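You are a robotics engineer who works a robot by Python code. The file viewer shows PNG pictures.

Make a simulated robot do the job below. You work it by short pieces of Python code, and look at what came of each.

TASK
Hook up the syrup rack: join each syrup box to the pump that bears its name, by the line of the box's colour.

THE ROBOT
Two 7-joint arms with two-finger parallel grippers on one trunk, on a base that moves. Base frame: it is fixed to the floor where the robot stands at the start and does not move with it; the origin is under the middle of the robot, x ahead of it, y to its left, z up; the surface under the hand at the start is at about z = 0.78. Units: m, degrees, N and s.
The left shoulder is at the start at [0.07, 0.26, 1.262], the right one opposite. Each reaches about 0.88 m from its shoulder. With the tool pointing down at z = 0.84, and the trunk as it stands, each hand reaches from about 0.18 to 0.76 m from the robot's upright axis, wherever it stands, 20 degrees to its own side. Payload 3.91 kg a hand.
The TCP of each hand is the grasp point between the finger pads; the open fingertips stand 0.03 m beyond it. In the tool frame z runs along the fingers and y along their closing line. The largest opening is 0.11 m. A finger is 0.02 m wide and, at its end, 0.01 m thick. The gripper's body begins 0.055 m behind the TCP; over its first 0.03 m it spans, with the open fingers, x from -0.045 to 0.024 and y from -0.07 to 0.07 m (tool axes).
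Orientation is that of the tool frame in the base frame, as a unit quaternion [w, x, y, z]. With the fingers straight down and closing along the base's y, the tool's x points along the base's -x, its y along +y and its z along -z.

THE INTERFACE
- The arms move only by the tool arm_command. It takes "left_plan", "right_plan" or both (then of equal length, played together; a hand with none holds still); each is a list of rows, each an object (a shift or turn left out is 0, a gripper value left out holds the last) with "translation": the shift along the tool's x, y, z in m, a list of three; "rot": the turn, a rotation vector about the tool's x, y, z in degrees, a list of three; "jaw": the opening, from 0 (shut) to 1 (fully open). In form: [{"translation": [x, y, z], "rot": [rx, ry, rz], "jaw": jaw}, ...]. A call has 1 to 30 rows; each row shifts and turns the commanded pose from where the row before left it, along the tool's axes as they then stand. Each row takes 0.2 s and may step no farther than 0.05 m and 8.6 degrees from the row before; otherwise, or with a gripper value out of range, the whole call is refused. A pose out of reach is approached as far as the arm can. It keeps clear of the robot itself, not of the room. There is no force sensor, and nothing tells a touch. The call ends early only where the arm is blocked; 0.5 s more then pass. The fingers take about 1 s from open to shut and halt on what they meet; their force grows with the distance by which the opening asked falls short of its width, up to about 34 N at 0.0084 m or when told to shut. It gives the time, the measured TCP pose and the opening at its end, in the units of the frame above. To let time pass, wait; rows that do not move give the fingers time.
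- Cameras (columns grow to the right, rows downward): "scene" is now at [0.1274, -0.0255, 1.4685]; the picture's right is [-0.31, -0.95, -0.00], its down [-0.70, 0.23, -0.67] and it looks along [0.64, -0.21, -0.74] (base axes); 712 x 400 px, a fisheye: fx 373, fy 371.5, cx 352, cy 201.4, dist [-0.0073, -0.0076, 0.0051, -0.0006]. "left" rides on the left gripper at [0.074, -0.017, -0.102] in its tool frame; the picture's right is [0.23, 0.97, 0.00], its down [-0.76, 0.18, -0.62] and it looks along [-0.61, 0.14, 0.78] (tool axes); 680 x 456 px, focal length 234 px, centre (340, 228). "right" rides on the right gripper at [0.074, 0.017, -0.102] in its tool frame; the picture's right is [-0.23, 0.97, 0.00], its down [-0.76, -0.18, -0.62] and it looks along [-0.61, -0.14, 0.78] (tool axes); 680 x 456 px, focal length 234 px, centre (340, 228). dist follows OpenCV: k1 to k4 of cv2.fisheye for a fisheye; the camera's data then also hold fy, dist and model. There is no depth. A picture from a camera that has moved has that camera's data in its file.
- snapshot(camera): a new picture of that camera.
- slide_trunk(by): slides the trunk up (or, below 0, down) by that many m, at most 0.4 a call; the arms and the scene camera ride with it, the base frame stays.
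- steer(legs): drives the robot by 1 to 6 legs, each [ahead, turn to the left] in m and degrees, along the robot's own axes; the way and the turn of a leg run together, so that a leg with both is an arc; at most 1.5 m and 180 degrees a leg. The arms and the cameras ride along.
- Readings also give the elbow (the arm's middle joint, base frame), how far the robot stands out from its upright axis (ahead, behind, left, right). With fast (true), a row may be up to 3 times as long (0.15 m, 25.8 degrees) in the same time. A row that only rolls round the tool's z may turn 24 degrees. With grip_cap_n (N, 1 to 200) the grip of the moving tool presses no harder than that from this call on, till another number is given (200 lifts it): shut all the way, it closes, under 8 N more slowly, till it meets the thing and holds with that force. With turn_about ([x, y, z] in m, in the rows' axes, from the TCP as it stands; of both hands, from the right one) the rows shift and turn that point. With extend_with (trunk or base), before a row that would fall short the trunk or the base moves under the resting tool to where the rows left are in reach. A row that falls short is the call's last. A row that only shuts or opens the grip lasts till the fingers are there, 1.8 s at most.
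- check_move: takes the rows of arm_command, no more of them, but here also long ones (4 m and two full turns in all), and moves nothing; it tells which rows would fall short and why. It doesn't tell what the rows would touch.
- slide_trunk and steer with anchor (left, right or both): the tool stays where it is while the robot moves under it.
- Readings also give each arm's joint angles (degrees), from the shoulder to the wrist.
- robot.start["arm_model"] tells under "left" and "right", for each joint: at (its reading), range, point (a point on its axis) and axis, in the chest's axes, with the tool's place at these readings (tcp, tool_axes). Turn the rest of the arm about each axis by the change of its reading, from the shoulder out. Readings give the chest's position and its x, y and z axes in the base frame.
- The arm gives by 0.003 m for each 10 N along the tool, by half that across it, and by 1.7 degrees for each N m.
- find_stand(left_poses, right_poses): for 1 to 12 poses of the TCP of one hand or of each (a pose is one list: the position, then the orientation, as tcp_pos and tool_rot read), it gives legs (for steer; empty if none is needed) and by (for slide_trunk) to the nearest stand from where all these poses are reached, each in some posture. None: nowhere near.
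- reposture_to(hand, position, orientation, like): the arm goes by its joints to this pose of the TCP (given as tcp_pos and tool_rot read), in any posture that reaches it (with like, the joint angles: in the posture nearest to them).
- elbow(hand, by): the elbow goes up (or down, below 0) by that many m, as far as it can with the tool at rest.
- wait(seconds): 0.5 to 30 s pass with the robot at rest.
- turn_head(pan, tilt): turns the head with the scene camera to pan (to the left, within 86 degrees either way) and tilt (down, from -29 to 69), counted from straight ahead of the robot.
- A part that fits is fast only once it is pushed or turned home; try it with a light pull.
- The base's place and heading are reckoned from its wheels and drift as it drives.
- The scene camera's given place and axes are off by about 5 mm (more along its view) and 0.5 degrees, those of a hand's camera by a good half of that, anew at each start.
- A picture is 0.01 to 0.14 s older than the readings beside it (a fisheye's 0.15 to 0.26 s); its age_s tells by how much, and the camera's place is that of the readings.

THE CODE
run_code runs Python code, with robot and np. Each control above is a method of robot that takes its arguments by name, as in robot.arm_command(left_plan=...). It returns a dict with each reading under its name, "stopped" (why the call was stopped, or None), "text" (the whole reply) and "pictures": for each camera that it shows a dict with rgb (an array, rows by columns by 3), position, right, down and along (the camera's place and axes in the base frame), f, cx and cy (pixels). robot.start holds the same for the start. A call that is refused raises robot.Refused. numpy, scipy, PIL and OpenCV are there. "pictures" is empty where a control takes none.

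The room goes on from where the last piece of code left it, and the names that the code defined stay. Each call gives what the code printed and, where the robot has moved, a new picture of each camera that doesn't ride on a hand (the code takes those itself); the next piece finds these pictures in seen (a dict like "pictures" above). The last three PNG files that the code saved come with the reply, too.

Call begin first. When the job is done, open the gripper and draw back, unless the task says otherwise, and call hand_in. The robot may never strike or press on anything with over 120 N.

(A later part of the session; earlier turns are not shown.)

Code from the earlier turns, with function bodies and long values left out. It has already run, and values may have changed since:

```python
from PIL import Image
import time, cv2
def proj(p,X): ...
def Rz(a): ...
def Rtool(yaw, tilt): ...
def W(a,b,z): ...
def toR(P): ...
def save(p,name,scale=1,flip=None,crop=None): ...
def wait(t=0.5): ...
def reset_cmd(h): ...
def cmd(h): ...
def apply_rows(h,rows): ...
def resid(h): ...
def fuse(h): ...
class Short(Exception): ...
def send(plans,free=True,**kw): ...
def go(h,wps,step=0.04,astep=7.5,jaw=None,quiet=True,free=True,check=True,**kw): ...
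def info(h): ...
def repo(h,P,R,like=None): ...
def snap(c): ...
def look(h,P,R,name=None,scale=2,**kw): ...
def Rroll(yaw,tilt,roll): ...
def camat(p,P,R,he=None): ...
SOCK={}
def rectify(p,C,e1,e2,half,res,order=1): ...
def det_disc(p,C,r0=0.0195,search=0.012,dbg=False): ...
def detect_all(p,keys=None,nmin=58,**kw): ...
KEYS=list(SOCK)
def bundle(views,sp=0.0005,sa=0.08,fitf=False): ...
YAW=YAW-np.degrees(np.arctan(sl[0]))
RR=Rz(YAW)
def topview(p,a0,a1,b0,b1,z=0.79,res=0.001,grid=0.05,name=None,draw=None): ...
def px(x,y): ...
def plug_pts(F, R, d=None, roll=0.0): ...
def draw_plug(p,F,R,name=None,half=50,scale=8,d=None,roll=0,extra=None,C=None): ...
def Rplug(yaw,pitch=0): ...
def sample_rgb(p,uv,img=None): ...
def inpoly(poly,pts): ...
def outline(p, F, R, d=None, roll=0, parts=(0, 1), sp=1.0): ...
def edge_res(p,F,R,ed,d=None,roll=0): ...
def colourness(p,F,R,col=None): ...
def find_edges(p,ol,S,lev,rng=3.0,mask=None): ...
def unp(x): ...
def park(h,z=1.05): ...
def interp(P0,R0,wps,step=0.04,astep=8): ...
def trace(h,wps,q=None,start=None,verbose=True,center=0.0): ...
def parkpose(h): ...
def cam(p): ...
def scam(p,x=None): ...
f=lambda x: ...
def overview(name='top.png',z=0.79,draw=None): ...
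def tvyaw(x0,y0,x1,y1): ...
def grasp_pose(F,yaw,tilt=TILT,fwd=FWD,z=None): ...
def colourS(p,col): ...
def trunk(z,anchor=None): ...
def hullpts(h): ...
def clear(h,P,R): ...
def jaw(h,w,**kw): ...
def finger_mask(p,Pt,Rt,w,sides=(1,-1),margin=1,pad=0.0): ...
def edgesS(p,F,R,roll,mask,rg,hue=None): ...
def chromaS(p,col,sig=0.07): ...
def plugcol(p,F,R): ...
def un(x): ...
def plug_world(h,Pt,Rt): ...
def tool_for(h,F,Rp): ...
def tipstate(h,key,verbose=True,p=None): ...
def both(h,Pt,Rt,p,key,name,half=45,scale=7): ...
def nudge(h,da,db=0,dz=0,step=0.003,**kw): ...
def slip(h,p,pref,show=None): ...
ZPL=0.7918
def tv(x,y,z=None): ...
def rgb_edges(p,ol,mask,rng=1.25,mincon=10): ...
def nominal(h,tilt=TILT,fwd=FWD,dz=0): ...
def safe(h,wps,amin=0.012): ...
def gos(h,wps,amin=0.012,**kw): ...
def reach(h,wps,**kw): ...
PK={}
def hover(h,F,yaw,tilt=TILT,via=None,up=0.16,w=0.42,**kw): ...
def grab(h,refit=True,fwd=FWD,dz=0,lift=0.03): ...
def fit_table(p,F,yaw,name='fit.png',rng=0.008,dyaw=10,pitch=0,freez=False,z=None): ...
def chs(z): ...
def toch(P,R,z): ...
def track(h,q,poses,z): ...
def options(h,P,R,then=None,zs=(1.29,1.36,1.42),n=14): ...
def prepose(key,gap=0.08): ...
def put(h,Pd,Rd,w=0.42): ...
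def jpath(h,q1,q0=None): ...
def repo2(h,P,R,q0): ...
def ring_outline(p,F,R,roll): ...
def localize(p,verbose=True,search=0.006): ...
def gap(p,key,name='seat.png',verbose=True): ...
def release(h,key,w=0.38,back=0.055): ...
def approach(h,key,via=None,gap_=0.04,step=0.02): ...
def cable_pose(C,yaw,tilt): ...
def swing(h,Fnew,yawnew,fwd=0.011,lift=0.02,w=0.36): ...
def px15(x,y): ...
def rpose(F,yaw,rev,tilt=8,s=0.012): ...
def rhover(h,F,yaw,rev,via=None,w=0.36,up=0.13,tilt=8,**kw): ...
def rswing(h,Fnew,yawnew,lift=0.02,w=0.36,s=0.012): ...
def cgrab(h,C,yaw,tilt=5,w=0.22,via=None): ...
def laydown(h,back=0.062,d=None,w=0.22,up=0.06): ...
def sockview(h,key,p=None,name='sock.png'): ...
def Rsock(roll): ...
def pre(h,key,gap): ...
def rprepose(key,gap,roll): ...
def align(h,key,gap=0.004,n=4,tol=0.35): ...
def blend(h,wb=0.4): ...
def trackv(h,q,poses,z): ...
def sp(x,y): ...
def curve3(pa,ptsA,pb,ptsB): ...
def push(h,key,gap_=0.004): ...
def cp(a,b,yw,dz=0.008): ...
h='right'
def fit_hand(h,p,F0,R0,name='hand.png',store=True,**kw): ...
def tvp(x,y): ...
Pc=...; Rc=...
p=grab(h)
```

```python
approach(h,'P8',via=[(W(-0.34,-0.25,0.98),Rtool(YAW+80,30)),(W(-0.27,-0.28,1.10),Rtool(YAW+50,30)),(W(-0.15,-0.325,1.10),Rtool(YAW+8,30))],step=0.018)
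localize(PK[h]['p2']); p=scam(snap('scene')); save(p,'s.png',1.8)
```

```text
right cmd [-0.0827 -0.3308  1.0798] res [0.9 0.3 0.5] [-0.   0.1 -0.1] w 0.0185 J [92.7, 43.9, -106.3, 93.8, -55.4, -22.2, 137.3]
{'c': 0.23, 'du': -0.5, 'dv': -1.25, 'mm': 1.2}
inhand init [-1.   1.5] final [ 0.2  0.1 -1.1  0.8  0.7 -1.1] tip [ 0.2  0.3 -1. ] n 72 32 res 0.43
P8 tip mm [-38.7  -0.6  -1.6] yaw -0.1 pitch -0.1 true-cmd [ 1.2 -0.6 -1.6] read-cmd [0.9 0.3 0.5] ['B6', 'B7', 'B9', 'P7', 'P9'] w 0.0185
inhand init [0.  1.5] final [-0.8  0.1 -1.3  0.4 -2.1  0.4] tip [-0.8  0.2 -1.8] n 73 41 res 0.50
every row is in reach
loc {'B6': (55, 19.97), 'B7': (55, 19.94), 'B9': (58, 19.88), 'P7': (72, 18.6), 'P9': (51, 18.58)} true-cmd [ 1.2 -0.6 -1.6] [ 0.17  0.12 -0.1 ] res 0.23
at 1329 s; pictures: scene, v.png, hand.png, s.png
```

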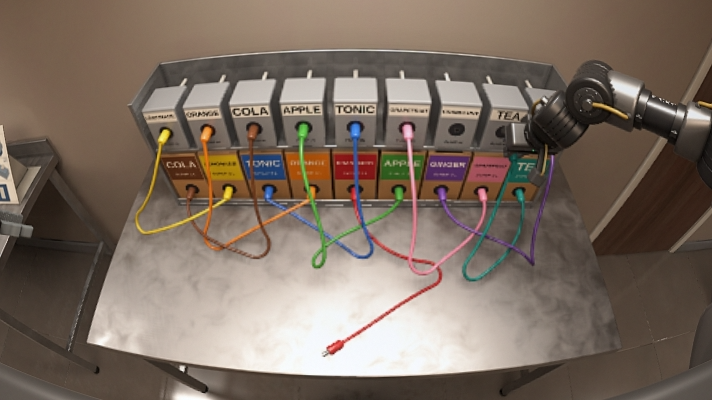

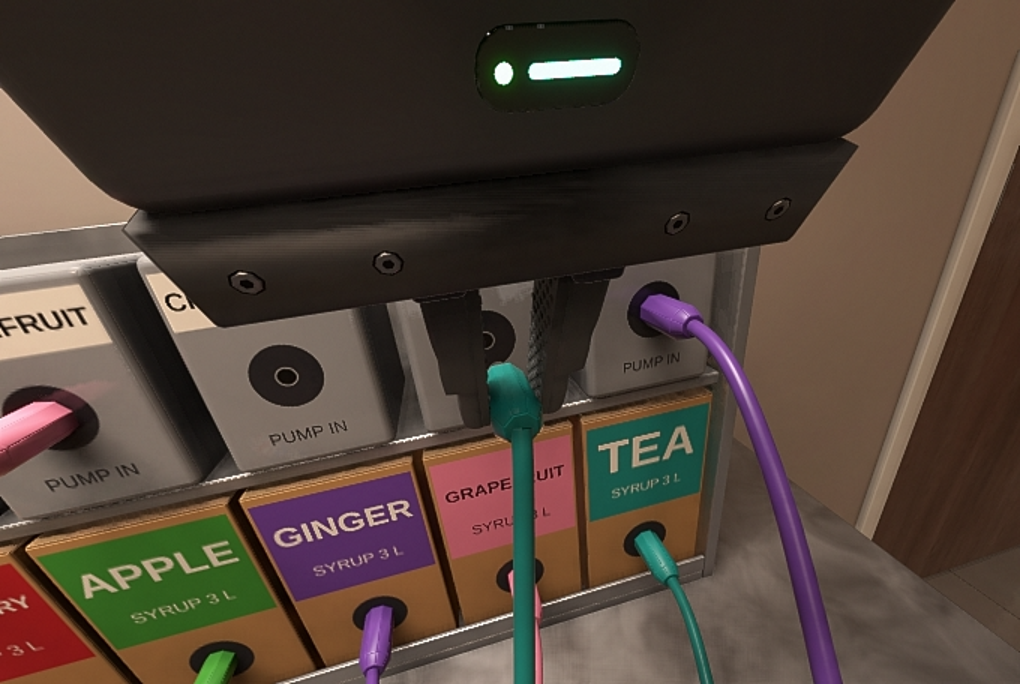

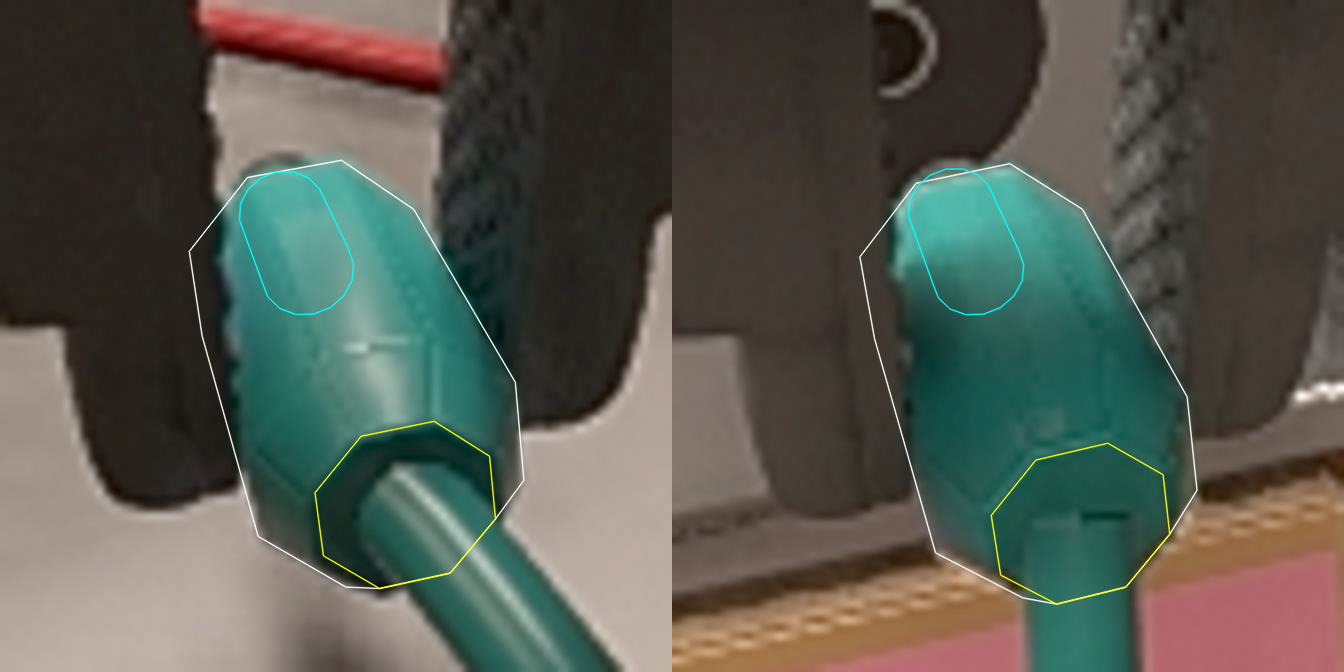

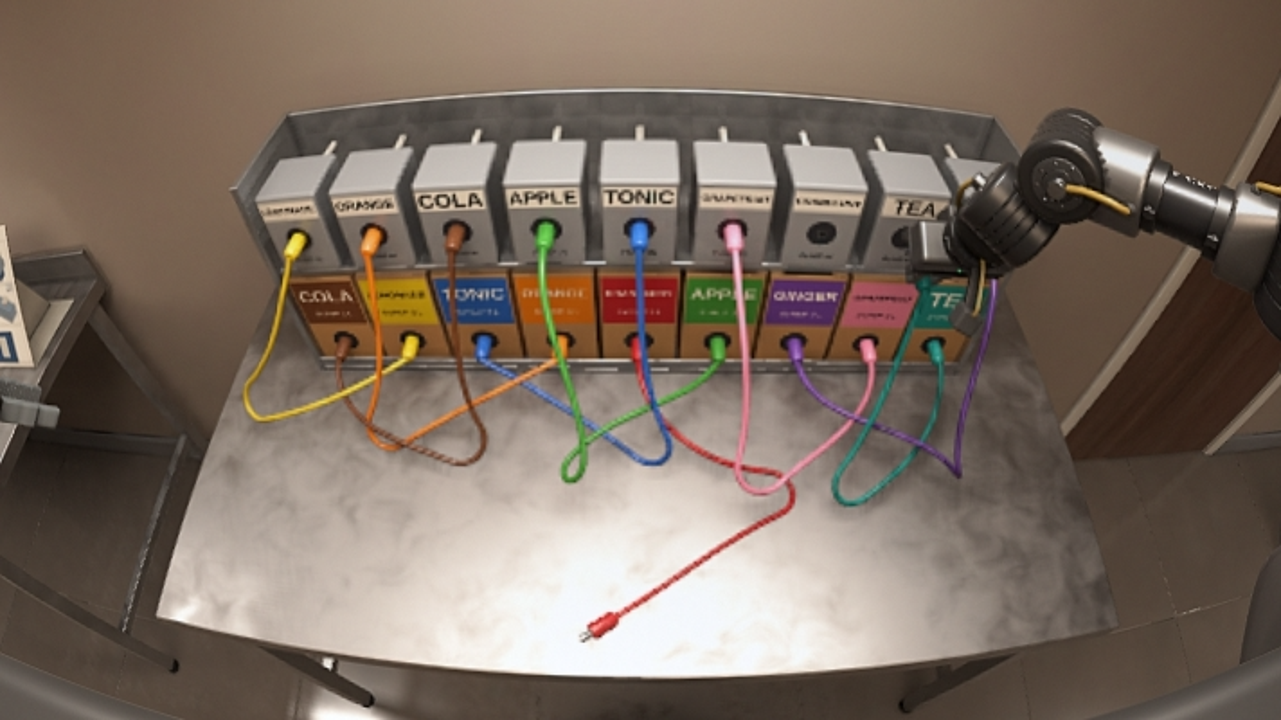

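```python
blend(h,0.5); ok=push(h,'P8'); print(ok)
if ok:
    p=release(h,'P8',w=0.42); save(p,'v.png',1.5,True)
```

```text
inhand init [0.  1.5] final [-0.8  0.1 -1.3  0.4 -2.1  0.4] tip [-0.8  0.2 -1.8] n 73 41 res 0.50
inhand init [-1.   1.5] final [ 0.2  0.1 -1.1  0.8  0.7 -1.1] tip [ 0.2  0.3 -1. ] n 72 32 res 0.43
P8 tip mm [-3.6 -0.2 -1.7] yaw 0.0 pitch 0.1 true-cmd [ 0.2 -0.4 -1.6] read-cmd [ 0.5  0.7 -0.9] ['B7', 'B9', 'P7', 'P9'] w 0.0185
P8 tip mm [-3.5 -0.2  0.1] yaw 0.0 pitch 0.1 true-cmd [ 0.6 -0.5 -1.1] read-cmd [-0.1  0.   0.7] ['B7', 'B9', 'P7', 'P9'] w 0.0185
   cmd 4.5 tip [3.2 0.1 0.2] lag 1.3 read 1.7 slip 0.0 0.93 ['B9', 'P7', 'P9']
   cmd 12.0 tip [8.9 0.2 0.2] lag 3.1 read 1.4 slip 0.4 0.76 ['B9', 'P7', 'P9']
   cmd 20.0 tip [14.3  0.3  0.1] lag 5.7 read 4.8 slip 0.2 0.77 ['B9', 'P7', 'P9']
   cmd 21.7 tip [15.1  0.3  0.1] lag 6.6 read 5.6 slip 0.0 0.84 ['B9', 'P7', 'P9']
   cmd 23.4 tip [15.2  0.3  0. ] lag 8.2 read 7.3 slip -0.1 0.85 ['B9', 'P7', 'P9']
   cmd 13.0 tip [15.3  0.2  0.1] lag -2.3 read -1.3 slip 0.1 0.87 ['B9', 'P7', 'P9']
HOME at 15.2; after light pull 15.3
True
P8 gap -0.9 mm [ 0.  -0.  -0.1 -0.5 -4.1] n 118 ['B9', 'P6', 'P7', 'P8', 'P9']
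at 1344 s; pictures: scene, seat.png, v.png
```

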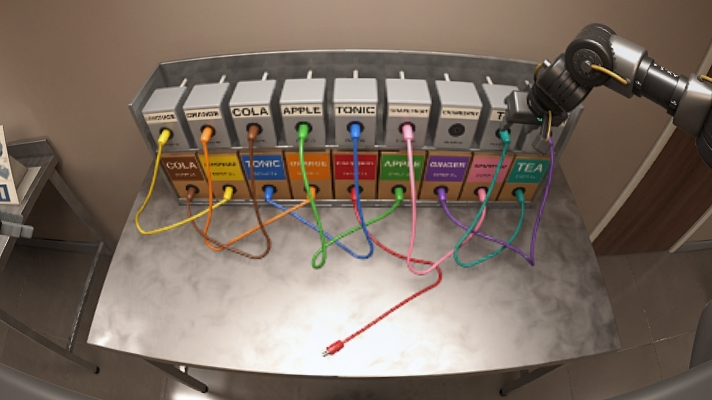

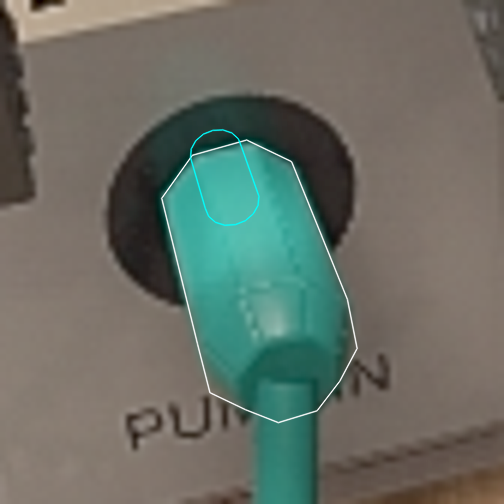

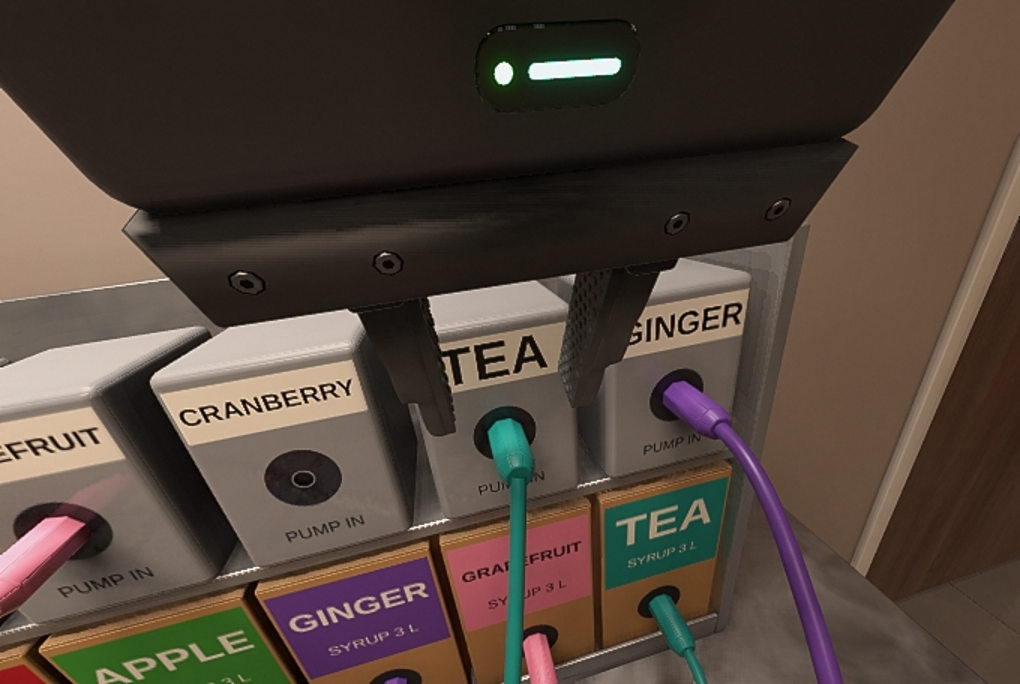

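```python
hover(h,W(-0.395,0.051,ZPL),YAW+125,via=[(W(-0.18,-0.33,1.17),Rtool(YAW+20,30)),(W(-0.34,-0.22,1.13),Rtool(YAW+80,25)),(W(-0.39,-0.02,1.03),Rtool(YAW+115,25))],up=0.13,w=0.42)
```

```text
right cmd [-0.3792  0.0272  0.8593] res [ 0.  -1.7 -0.9] [ 0.  -0.1  0. ] w 0.0462 J [66.2, 8.3, -113.8, 89.3, -41.2, -1.2, 41.4]
plug [-0.3959  0.0495  0.7918] yaw 126.2 pitch 0.2 roll 2 moved [-0.9 -1.5 -0. ] res 0.19 n 123
at 1350 s; pictures: scene, v.png, fit.png
```

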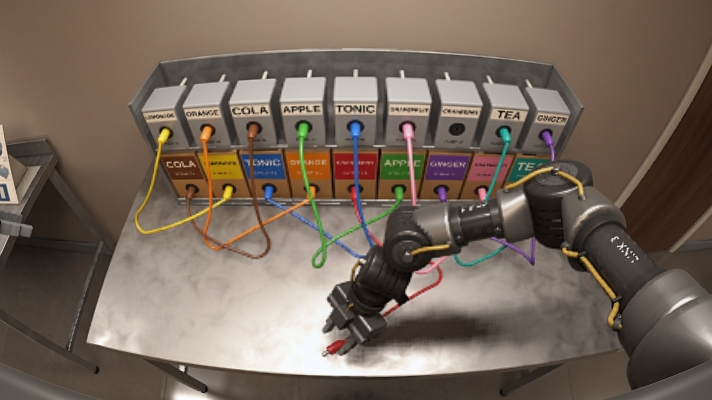

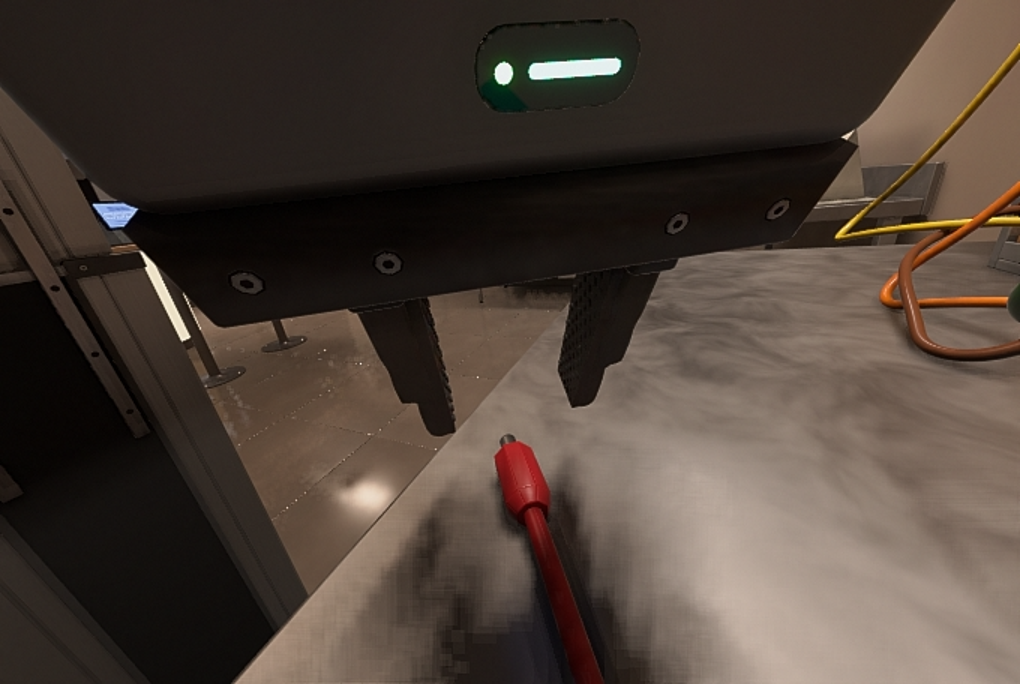

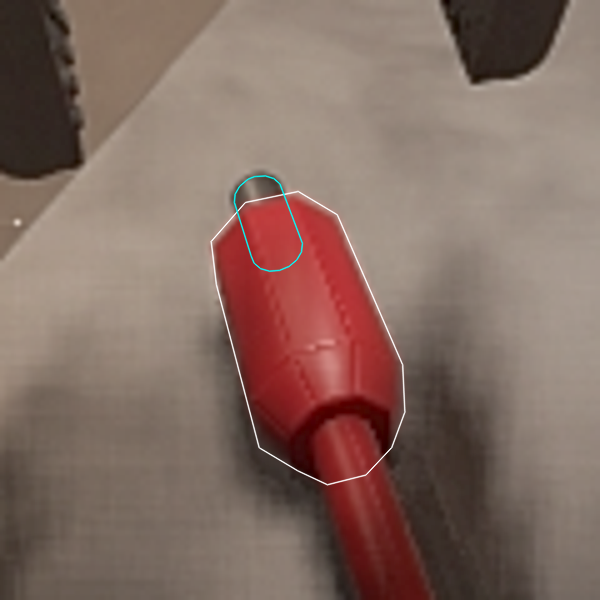

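```python
p=grab(h)
approach(h,'P7',via=[(W(-0.38,-0.01,0.95),Rtool(YAW+120,30)),(W(-0.33,-0.13,1.08),Rtool(YAW+85,30)),(W(-0.23,-0.20,1.11),Rtool(YAW+40,30)),(W(-0.14,-0.22,1.095),Rtool(YAW+8,30))],step=0.018)
localize(PK[h]['p2']); p=scam(snap('scene')); save(p,'s.png',1.8)
```

```text
plug [-0.3947  0.0495  0.7918] yaw 126.0 pitch -0.0 roll -1 moved [ 1.2  0.1 -0. ] res 0.16 n 111
right cmd [-0.3782  0.0273  0.8154] res [0.4 2.  1. ] [-0.1  0.   0.2] w 0.0462 J [62.0, 5.9, -115.8, 80.6, -38.9, 1.1, 35.3]
width 0.0183
inhand init [-1.  -1.5] final [-0.8 -0.  -1.7  0.1 -2.9 -1. ] tip [-0.8  0.  -2.5] n 75 33 res 0.43
right cmd [-0.0839 -0.2207  1.0794] res [-0.2  1.2 -0.9] [ 0.  -0.1 -0.2] w 0.0183 J [92.4, 30.3, -105.2, 94.8, -61.7, -27.6, 152.1]
{'c': 0.65, 'du': -0.25, 'dv': -0.375, 'mm': 0.4}
inhand init [-1.   1.5] final [ 0.   0.  -1.5  0.5 -0.3 -4. ] tip [ 0.   0.2 -1.5] n 75 39 res 0.64
P7 tip mm [-40.    0.2  -1.3] yaw -0.2 pitch 0.1 true-cmd [ 0.7  0.3 -1. ] read-cmd [-0.2  1.2 -0.9] ['B6', 'B8', 'B9', 'P5', 'P6', 'P8', 'P9'] w 0.0183
inhand init [-1.  -1.5] final [-0.8 -0.  -1.7  0.1 -2.9 -1. ] tip [-0.8  0.  -2.5] n 75 33 res 0.43
every row is in reach
loc {'B6': (56, 20.02), 'B8': (55, 19.98), 'B9': (57, 19.99), 'P5': (50, 18.73), 'P6': (48, 18.62), 'P8': (52, 18.59), 'P9': (54, 18.57)} true-cmd [ 0.7  0.3 -1. ] [ 0.07 -0.11 -0.2 ] res 0.21
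at 1364 s; pictures: scene, v.png, hand.png, s.png
```

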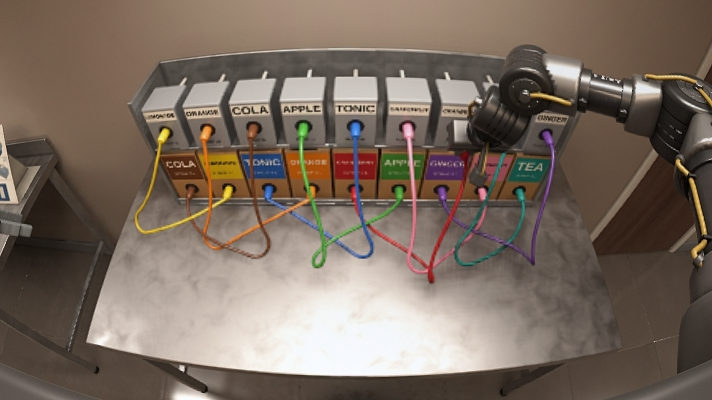

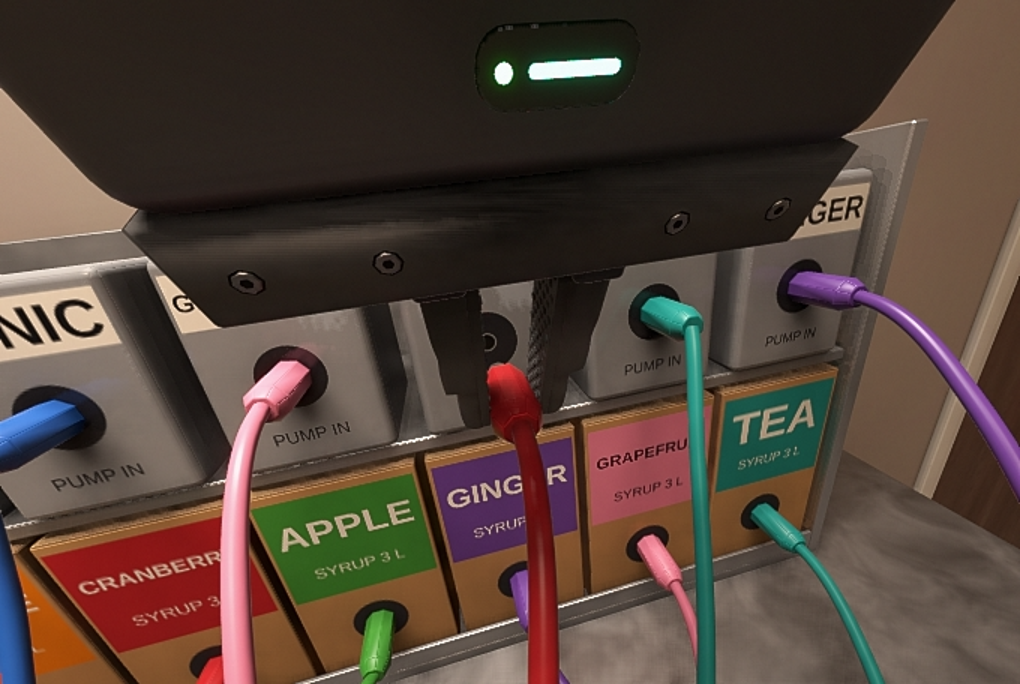

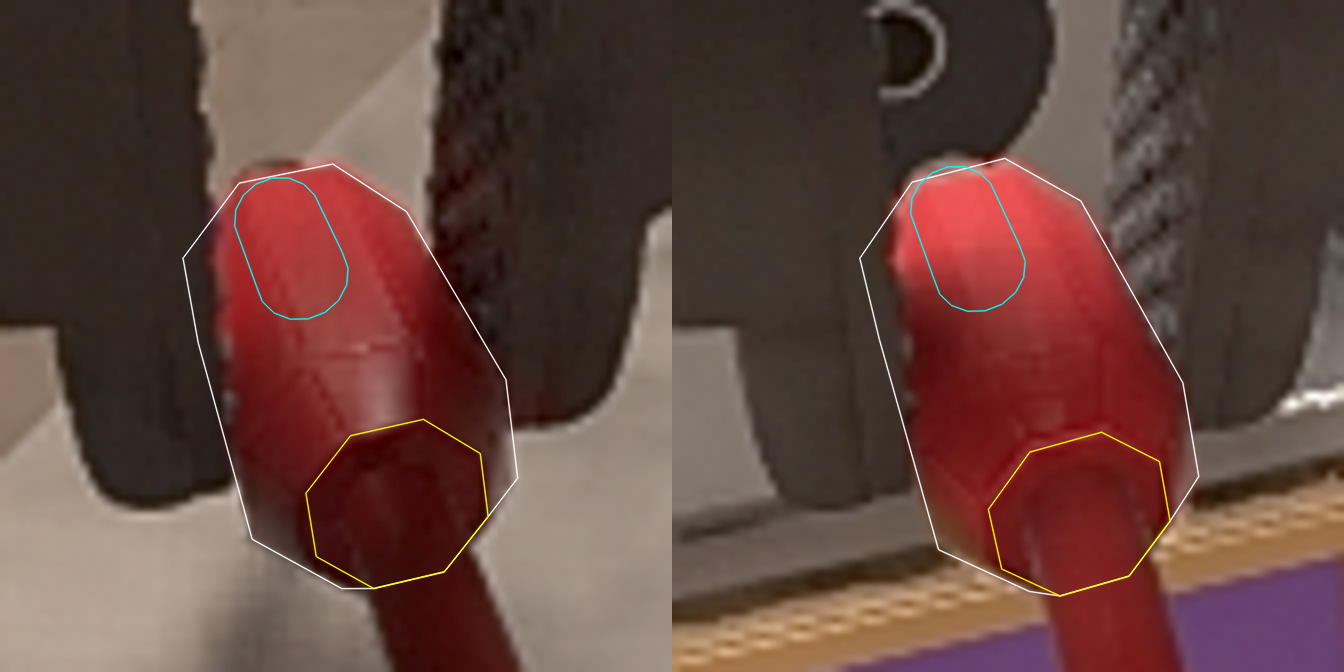

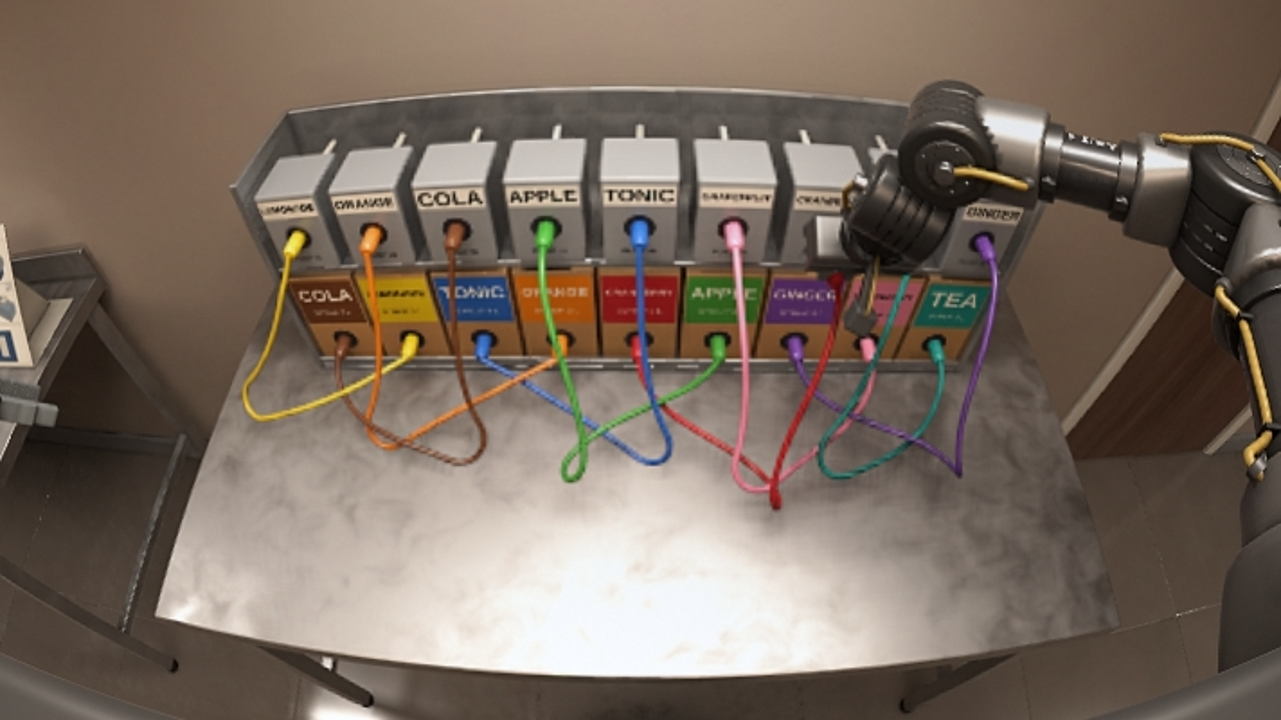

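```python
blend(h,0.5); ok=push(h,'P7'); print(ok)
if ok:
    p=release(h,'P7',w=0.42); save(p,'v.png',1.5,True)
```

```text
inhand init [-1.  -1.5] final [-0.8 -0.  -1.7  0.1 -2.9 -1. ] tip [-0.8  0.  -2.5] n 75 33 res 0.43
inhand init [-1.   1.5] final [ 0.   0.  -1.5  0.5 -0.3 -4. ] tip [ 0.   0.2 -1.5] n 75 39 res 0.64
P7 tip mm [-3.9 -1.1 -0. ] yaw -0.0 pitch 0.2 true-cmd [ 0.  -1.  -0.1] read-cmd [-1.  -1.7  0.1] ['B6', 'B8', 'B9', 'P6', 'P8', 'P9'] w 0.0183
P7 tip mm [-3.9  0.  -0.4] yaw -0.1 pitch 0.2 true-cmd [ 0.1 -0.7 -0.5] read-cmd [-0.1 -0.5 -0.2] ['B6', 'B8', 'B9', 'P6', 'P8', 'P9'] w 0.0183
   cmd 4.5 tip [2.9 0.1 0.3] lag 1.6 read 2.4 slip -0.1 0.95 ['B8', 'P6', 'P8', 'P9']
   cmd 12.0 tip [8.3 0.  0.3] lag 3.7 read 3.6 slip 0.1 0.83 ['B8', 'P6', 'P8', 'P9']
   cmd 20.0 tip [14.4  0.   0.4] lag 5.6 read 5.5 slip -0.2 0.91 ['B8', 'P6', 'P8', 'P9']
   cmd 21.7 tip [14.4  0.   0.3] lag 7.3 read 7.1 slip -0.1 0.91 ['B8', 'P6', 'P8', 'P9']
   cmd 12.2 tip [14.4  0.1  0.4] lag -2.2 read -1.6 slip -0.2 0.92 ['B8', 'P6', 'P8', 'P9']
HOME at 14.4; after light pull 14.4
True
P7 gap -0.4 mm [ 0.1 -0.  -0.3 -0.3 -2. ] n 117 ['B8', 'B9', 'P5', 'P6', 'P7', 'P8', 'P9']
at 1379 s; pictures: scene, seat.png, v.png
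```

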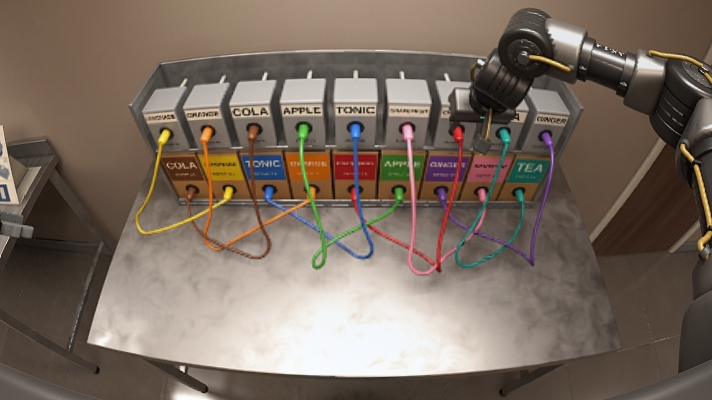

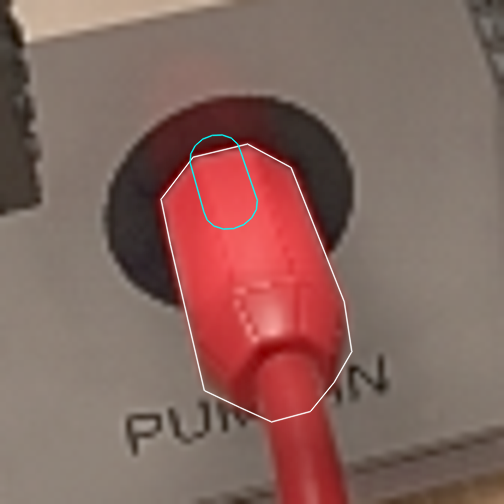

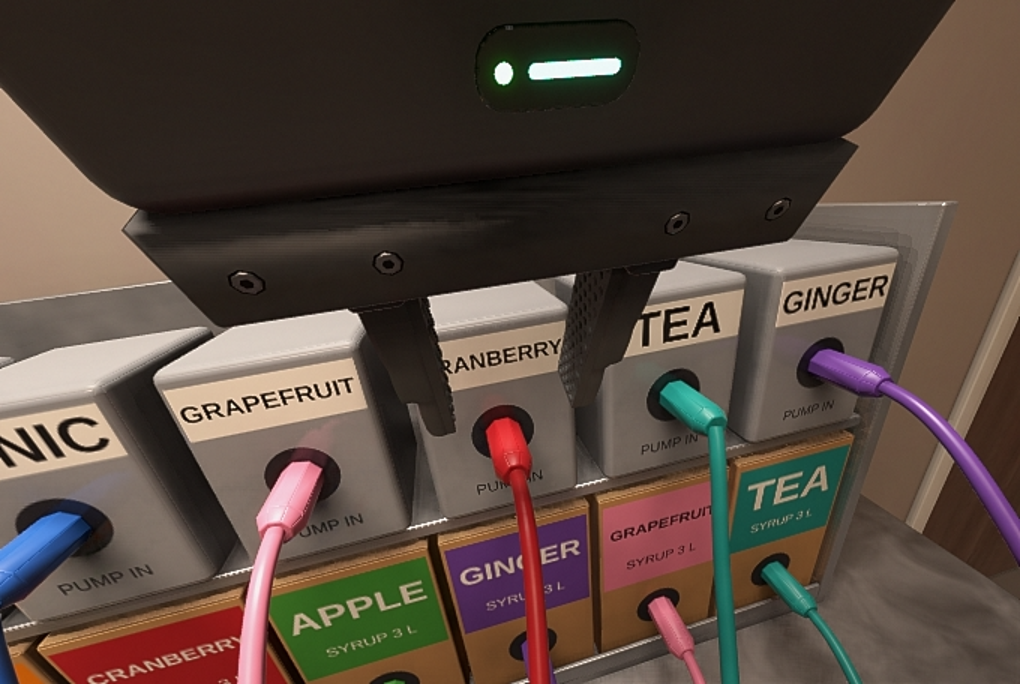

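```python
GAPS={}; CROP={}
def survey(h,bs,keys,yaw=0):
    for b in bs:
        gos(h,[(W(-0.075,b,1.125),Rtool(YAW+yaw,20))],step=0.03,jaw=1.0); wait(); wait(); p=snap(h); Pt,Rt,det=localize(p,False); c_=camat(p,Pt,Rt)
        for k in keys:
            db=abs(toR(SOCK[k])[1]-toR(c_['position'])[1])
            if db<0.10 and k in det:
                try: g,im=gap(p,k,name=None,verbose=False)
                except Exception as e: print(k,'fail',e); continue
                GAPS.setdefault(k,[]).append(round(float(g),1))
                if k not in CROP or db<CROP[k][0]:
                    u=proj(c_,(SOCK[k]-0.015*RR[:,0])[None])[0]; s=40 if k[0]=='P' else 24; x,y=int(u[0]),int(u[1])
                    CROP[k]=(db,cv2.resize(p['rgb'][max(0,y-s):y+s,max(0,x-s):x+s],(260,260),interpolation=cv2.INTER_CUBIC)[::-1,::-1])
    return p
p=survey('right',[-0.42,-0.33,-0.25,-0.17,-0.09],KEYS,yaw=8); save(p,'v.png',1.5,True); print(GAPS)
```

```text
{'B8': [-0.2], 'P9': [-0.9], 'P8': [-1.1], 'B7': [-0.4, -0.5], 'P7': [-0.7, -0.8], 'B6': [-0.6, -0.5], 'P6': [-0.5, -0.5], 'B5': [-0.2]}
at 1390 s; pictures: scene, v.png
```

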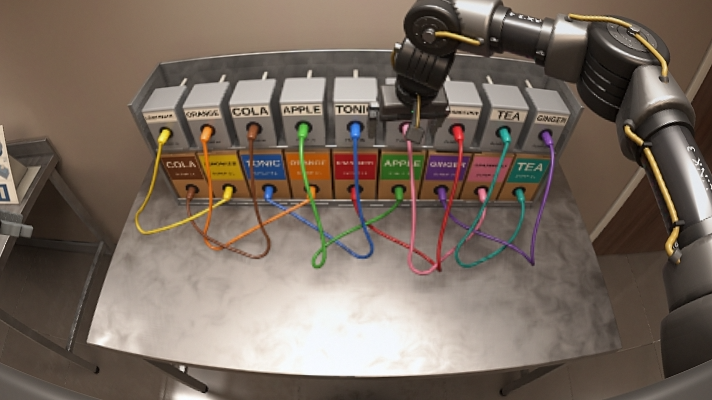

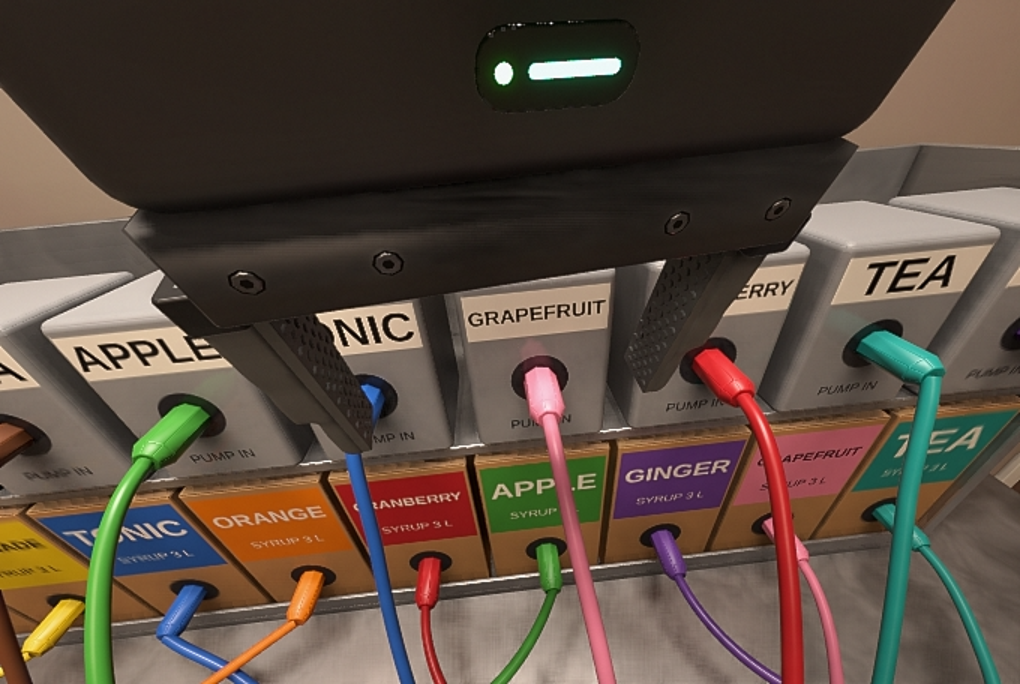

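```python
gos('right',[(W(-0.09,-0.25,1.14),Rtool(YAW+8,20))]); p=survey('right',[-0.37,-0.49],['B8','B9','P8','P9'],yaw=0)
gos('right',[(W(-0.20,-0.52,1.19),Rtool(YAW+20,28)),(W(-0.38,-0.60,1.18),Rtool(YAW+25,30))]); wait()
h='left'
gos(h,[(W(-0.16,0.47,1.18),Rtool(YAW-10,25))],jaw=1.0)
p=survey(h,[0.46,0.39,0.31,0.23,0.15,0.08],KEYS,yaw=-8); 
gos(h,[(W(-0.075,0.02,1.125),Rtool(YAW-20,20))],step=0.03); wait(); wait(); p=snap(h); save(p,'v.png',1.5,True)
for k in ('P5','B5','B4'):
    g,im=gap(p,k,name=None,verbose=False); GAPS.setdefault(k,[]).append(round(float(g),1))
Pt,Rt,det=localize(p,False); c_=camat(p,Pt,Rt); u=proj(c_,(SOCK['P5']-0.015*RR[:,0])[None])[0]; x,y=int(u[0]),int(u[1]); CROP['P5']=(0,cv2.resize(p['rgb'][y-40:y+40,x-40:x+40],(260,260),interpolation=cv2.INTER_CUBIC)[::-1,::-1])
for k in KEYS: print(k,GAPS.get(k))
rows=[np.hstack([CROP[r+str(i)][1] if r+str(i) in CROP else np.zeros((260,260,3),np.uint8) for i in range(1,10)]) for r in 'PB']
Image.fromarray(np.vstack(rows)).resize((1800,400)).save('all.png')
```

```text
B1 [-0.0, -0.2]
P1 [-0.7, -1.0]
B2 None
P2 [-0.0, 0.1]
B3 [-0.4, -0.2]
P3 [-0.6]
B4 [-0.3, -0.6]
P4 [-0.7, -0.4]
B5 [-0.2, -0.5, -0.4]
P5 [-1.0]
B6 [-0.6, -0.5]
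P6 [-0.5, -0.5]
B7 [-0.4, -0.5]
P7 [-0.7, -0.8]
B8 [-0.2, -0.4]
P8 [-1.1, -0.9]
B9 [-0.1, -0.1]
P9 [-0.9, -0.5, -0.6]
at 1419 s; pictures: scene, v.png, all.png
```

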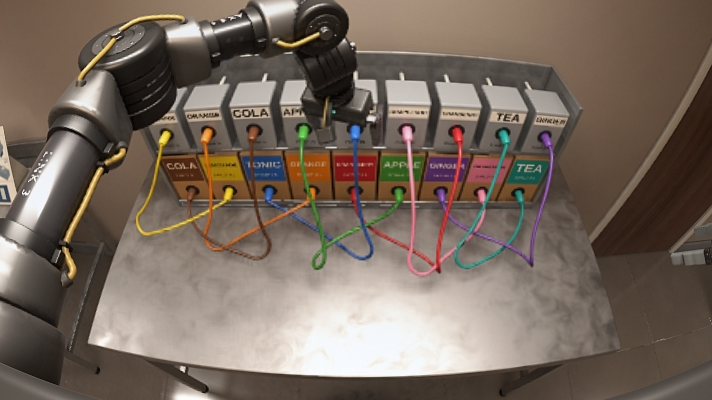

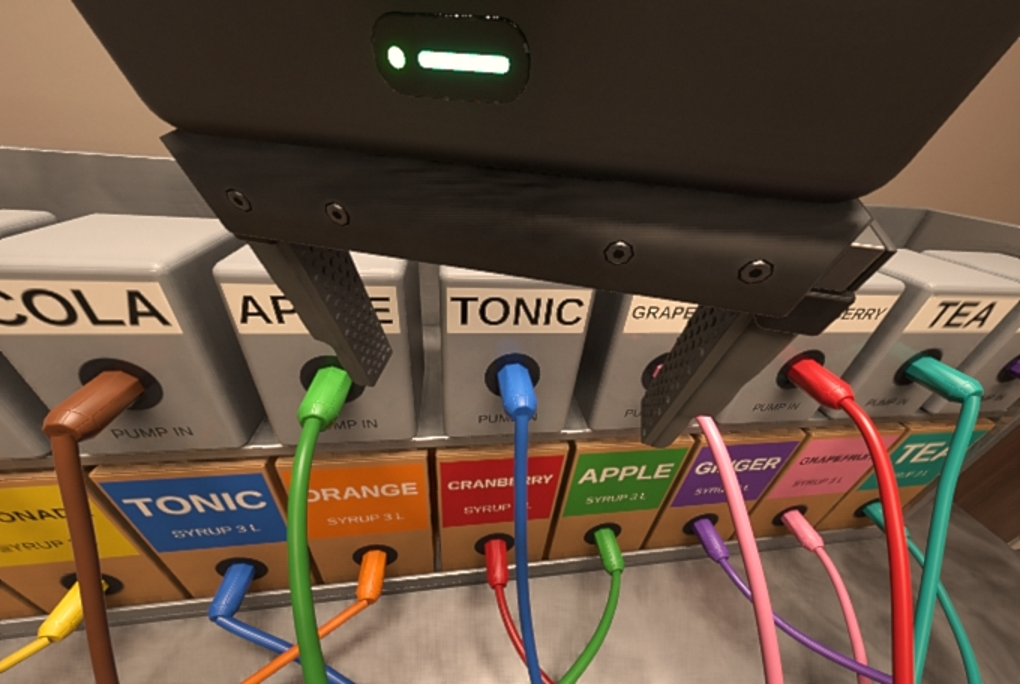

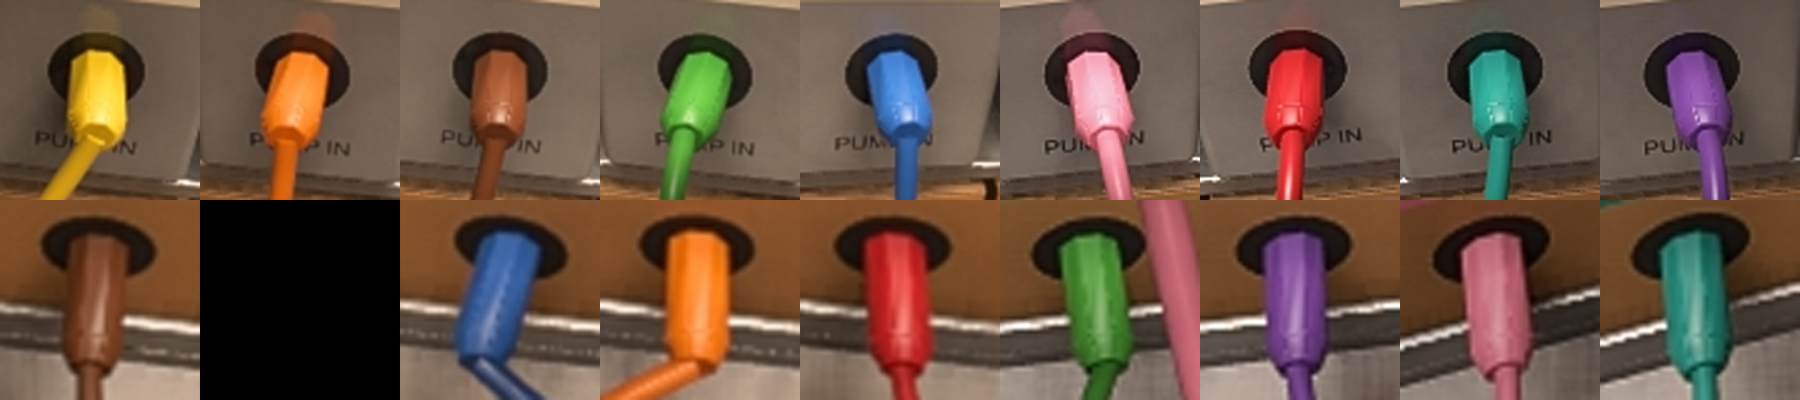

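```python
ims=[]
for b in (0.26,0.38):
    gos(h,[(W(-0.075,b,1.125),Rtool(YAW-8,20))],step=0.03); wait(); wait(); p=snap(h); g,im=gap(p,'B2',name=None); ims.append(im)
Image.fromarray(np.hstack(ims)).save('seat.png')
gos(h,[(W(-0.20,0.48,1.19),Rtool(YAW-20,28)),(W(-0.38,0.60,1.18),Rtool(YAW-25,30))]); wait(5)
info('left'); info('right')
p=snap('scene'); save(p,'s.png',2.6,crop=(90,40,630,330))
```

```text
B2 gap -0.5 mm [ 0.1  0.   0.1  0.  16.2] n 81 ['B1', 'B2', 'B4', 'B5', 'P1', 'P3', 'P5']
B2 gap -1.1 mm [-0.  -0.   1.1 -0.2 -5.4] n 69 ['B1', 'B3', 'B4', 'P1', 'P2', 'P3', 'P4']
left cmd [-0.3804  0.5998  1.1798] res [-2.  -0.3  0.2] [-0.1  0.1  0.1] w 0.1099 J [99.4, 104.1, -87.4, 109.2, -73.4, 11.9, 72.7]
right cmd [-0.3803 -0.5993  1.1798] res [-1.9  1.7 -1. ] [ 0.3 -0.2  0.1] w 0.1102 J [113.2, 107.0, -95.3, 112.8, -79.1, 9.4, 74.4]
at 1433 s; pictures: scene, seat.png, s.png
```

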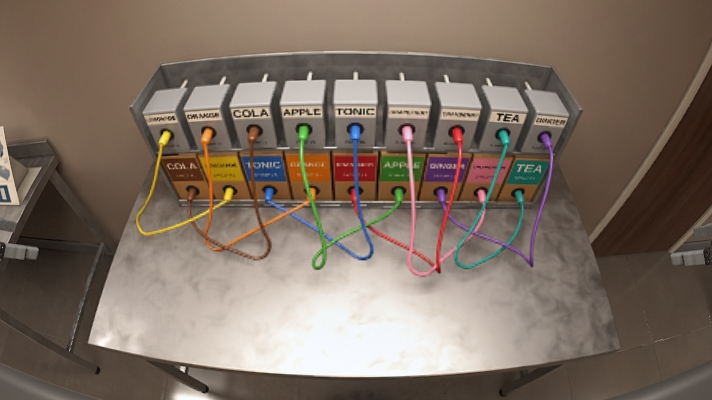

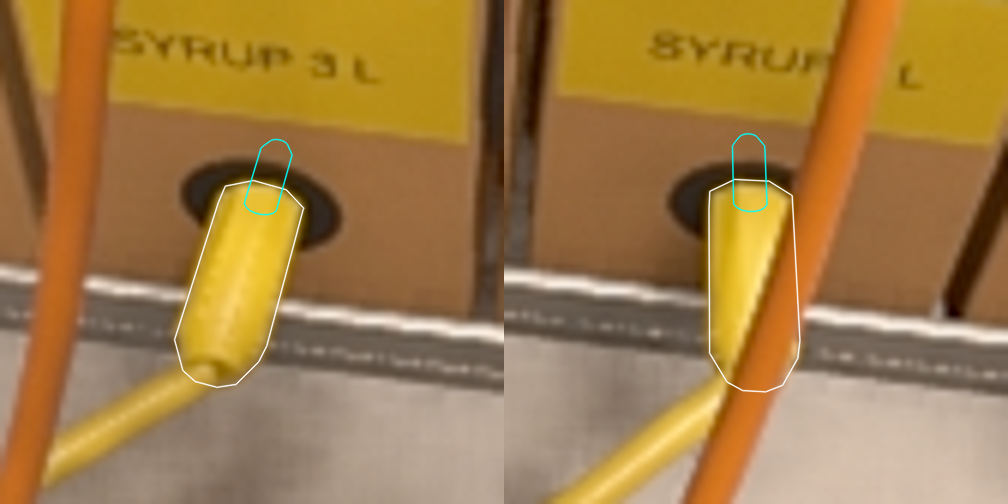

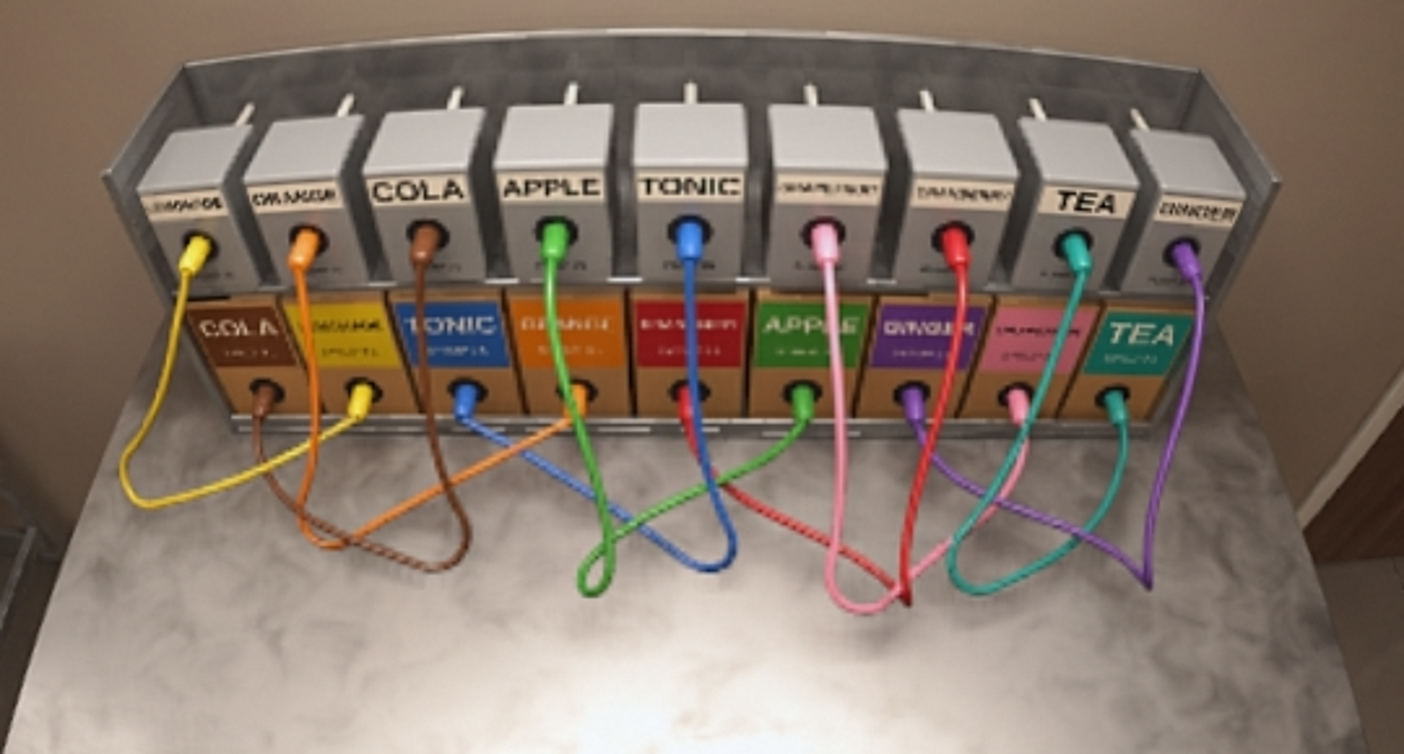

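Request:
hand_in()

```text
Handed in.
```

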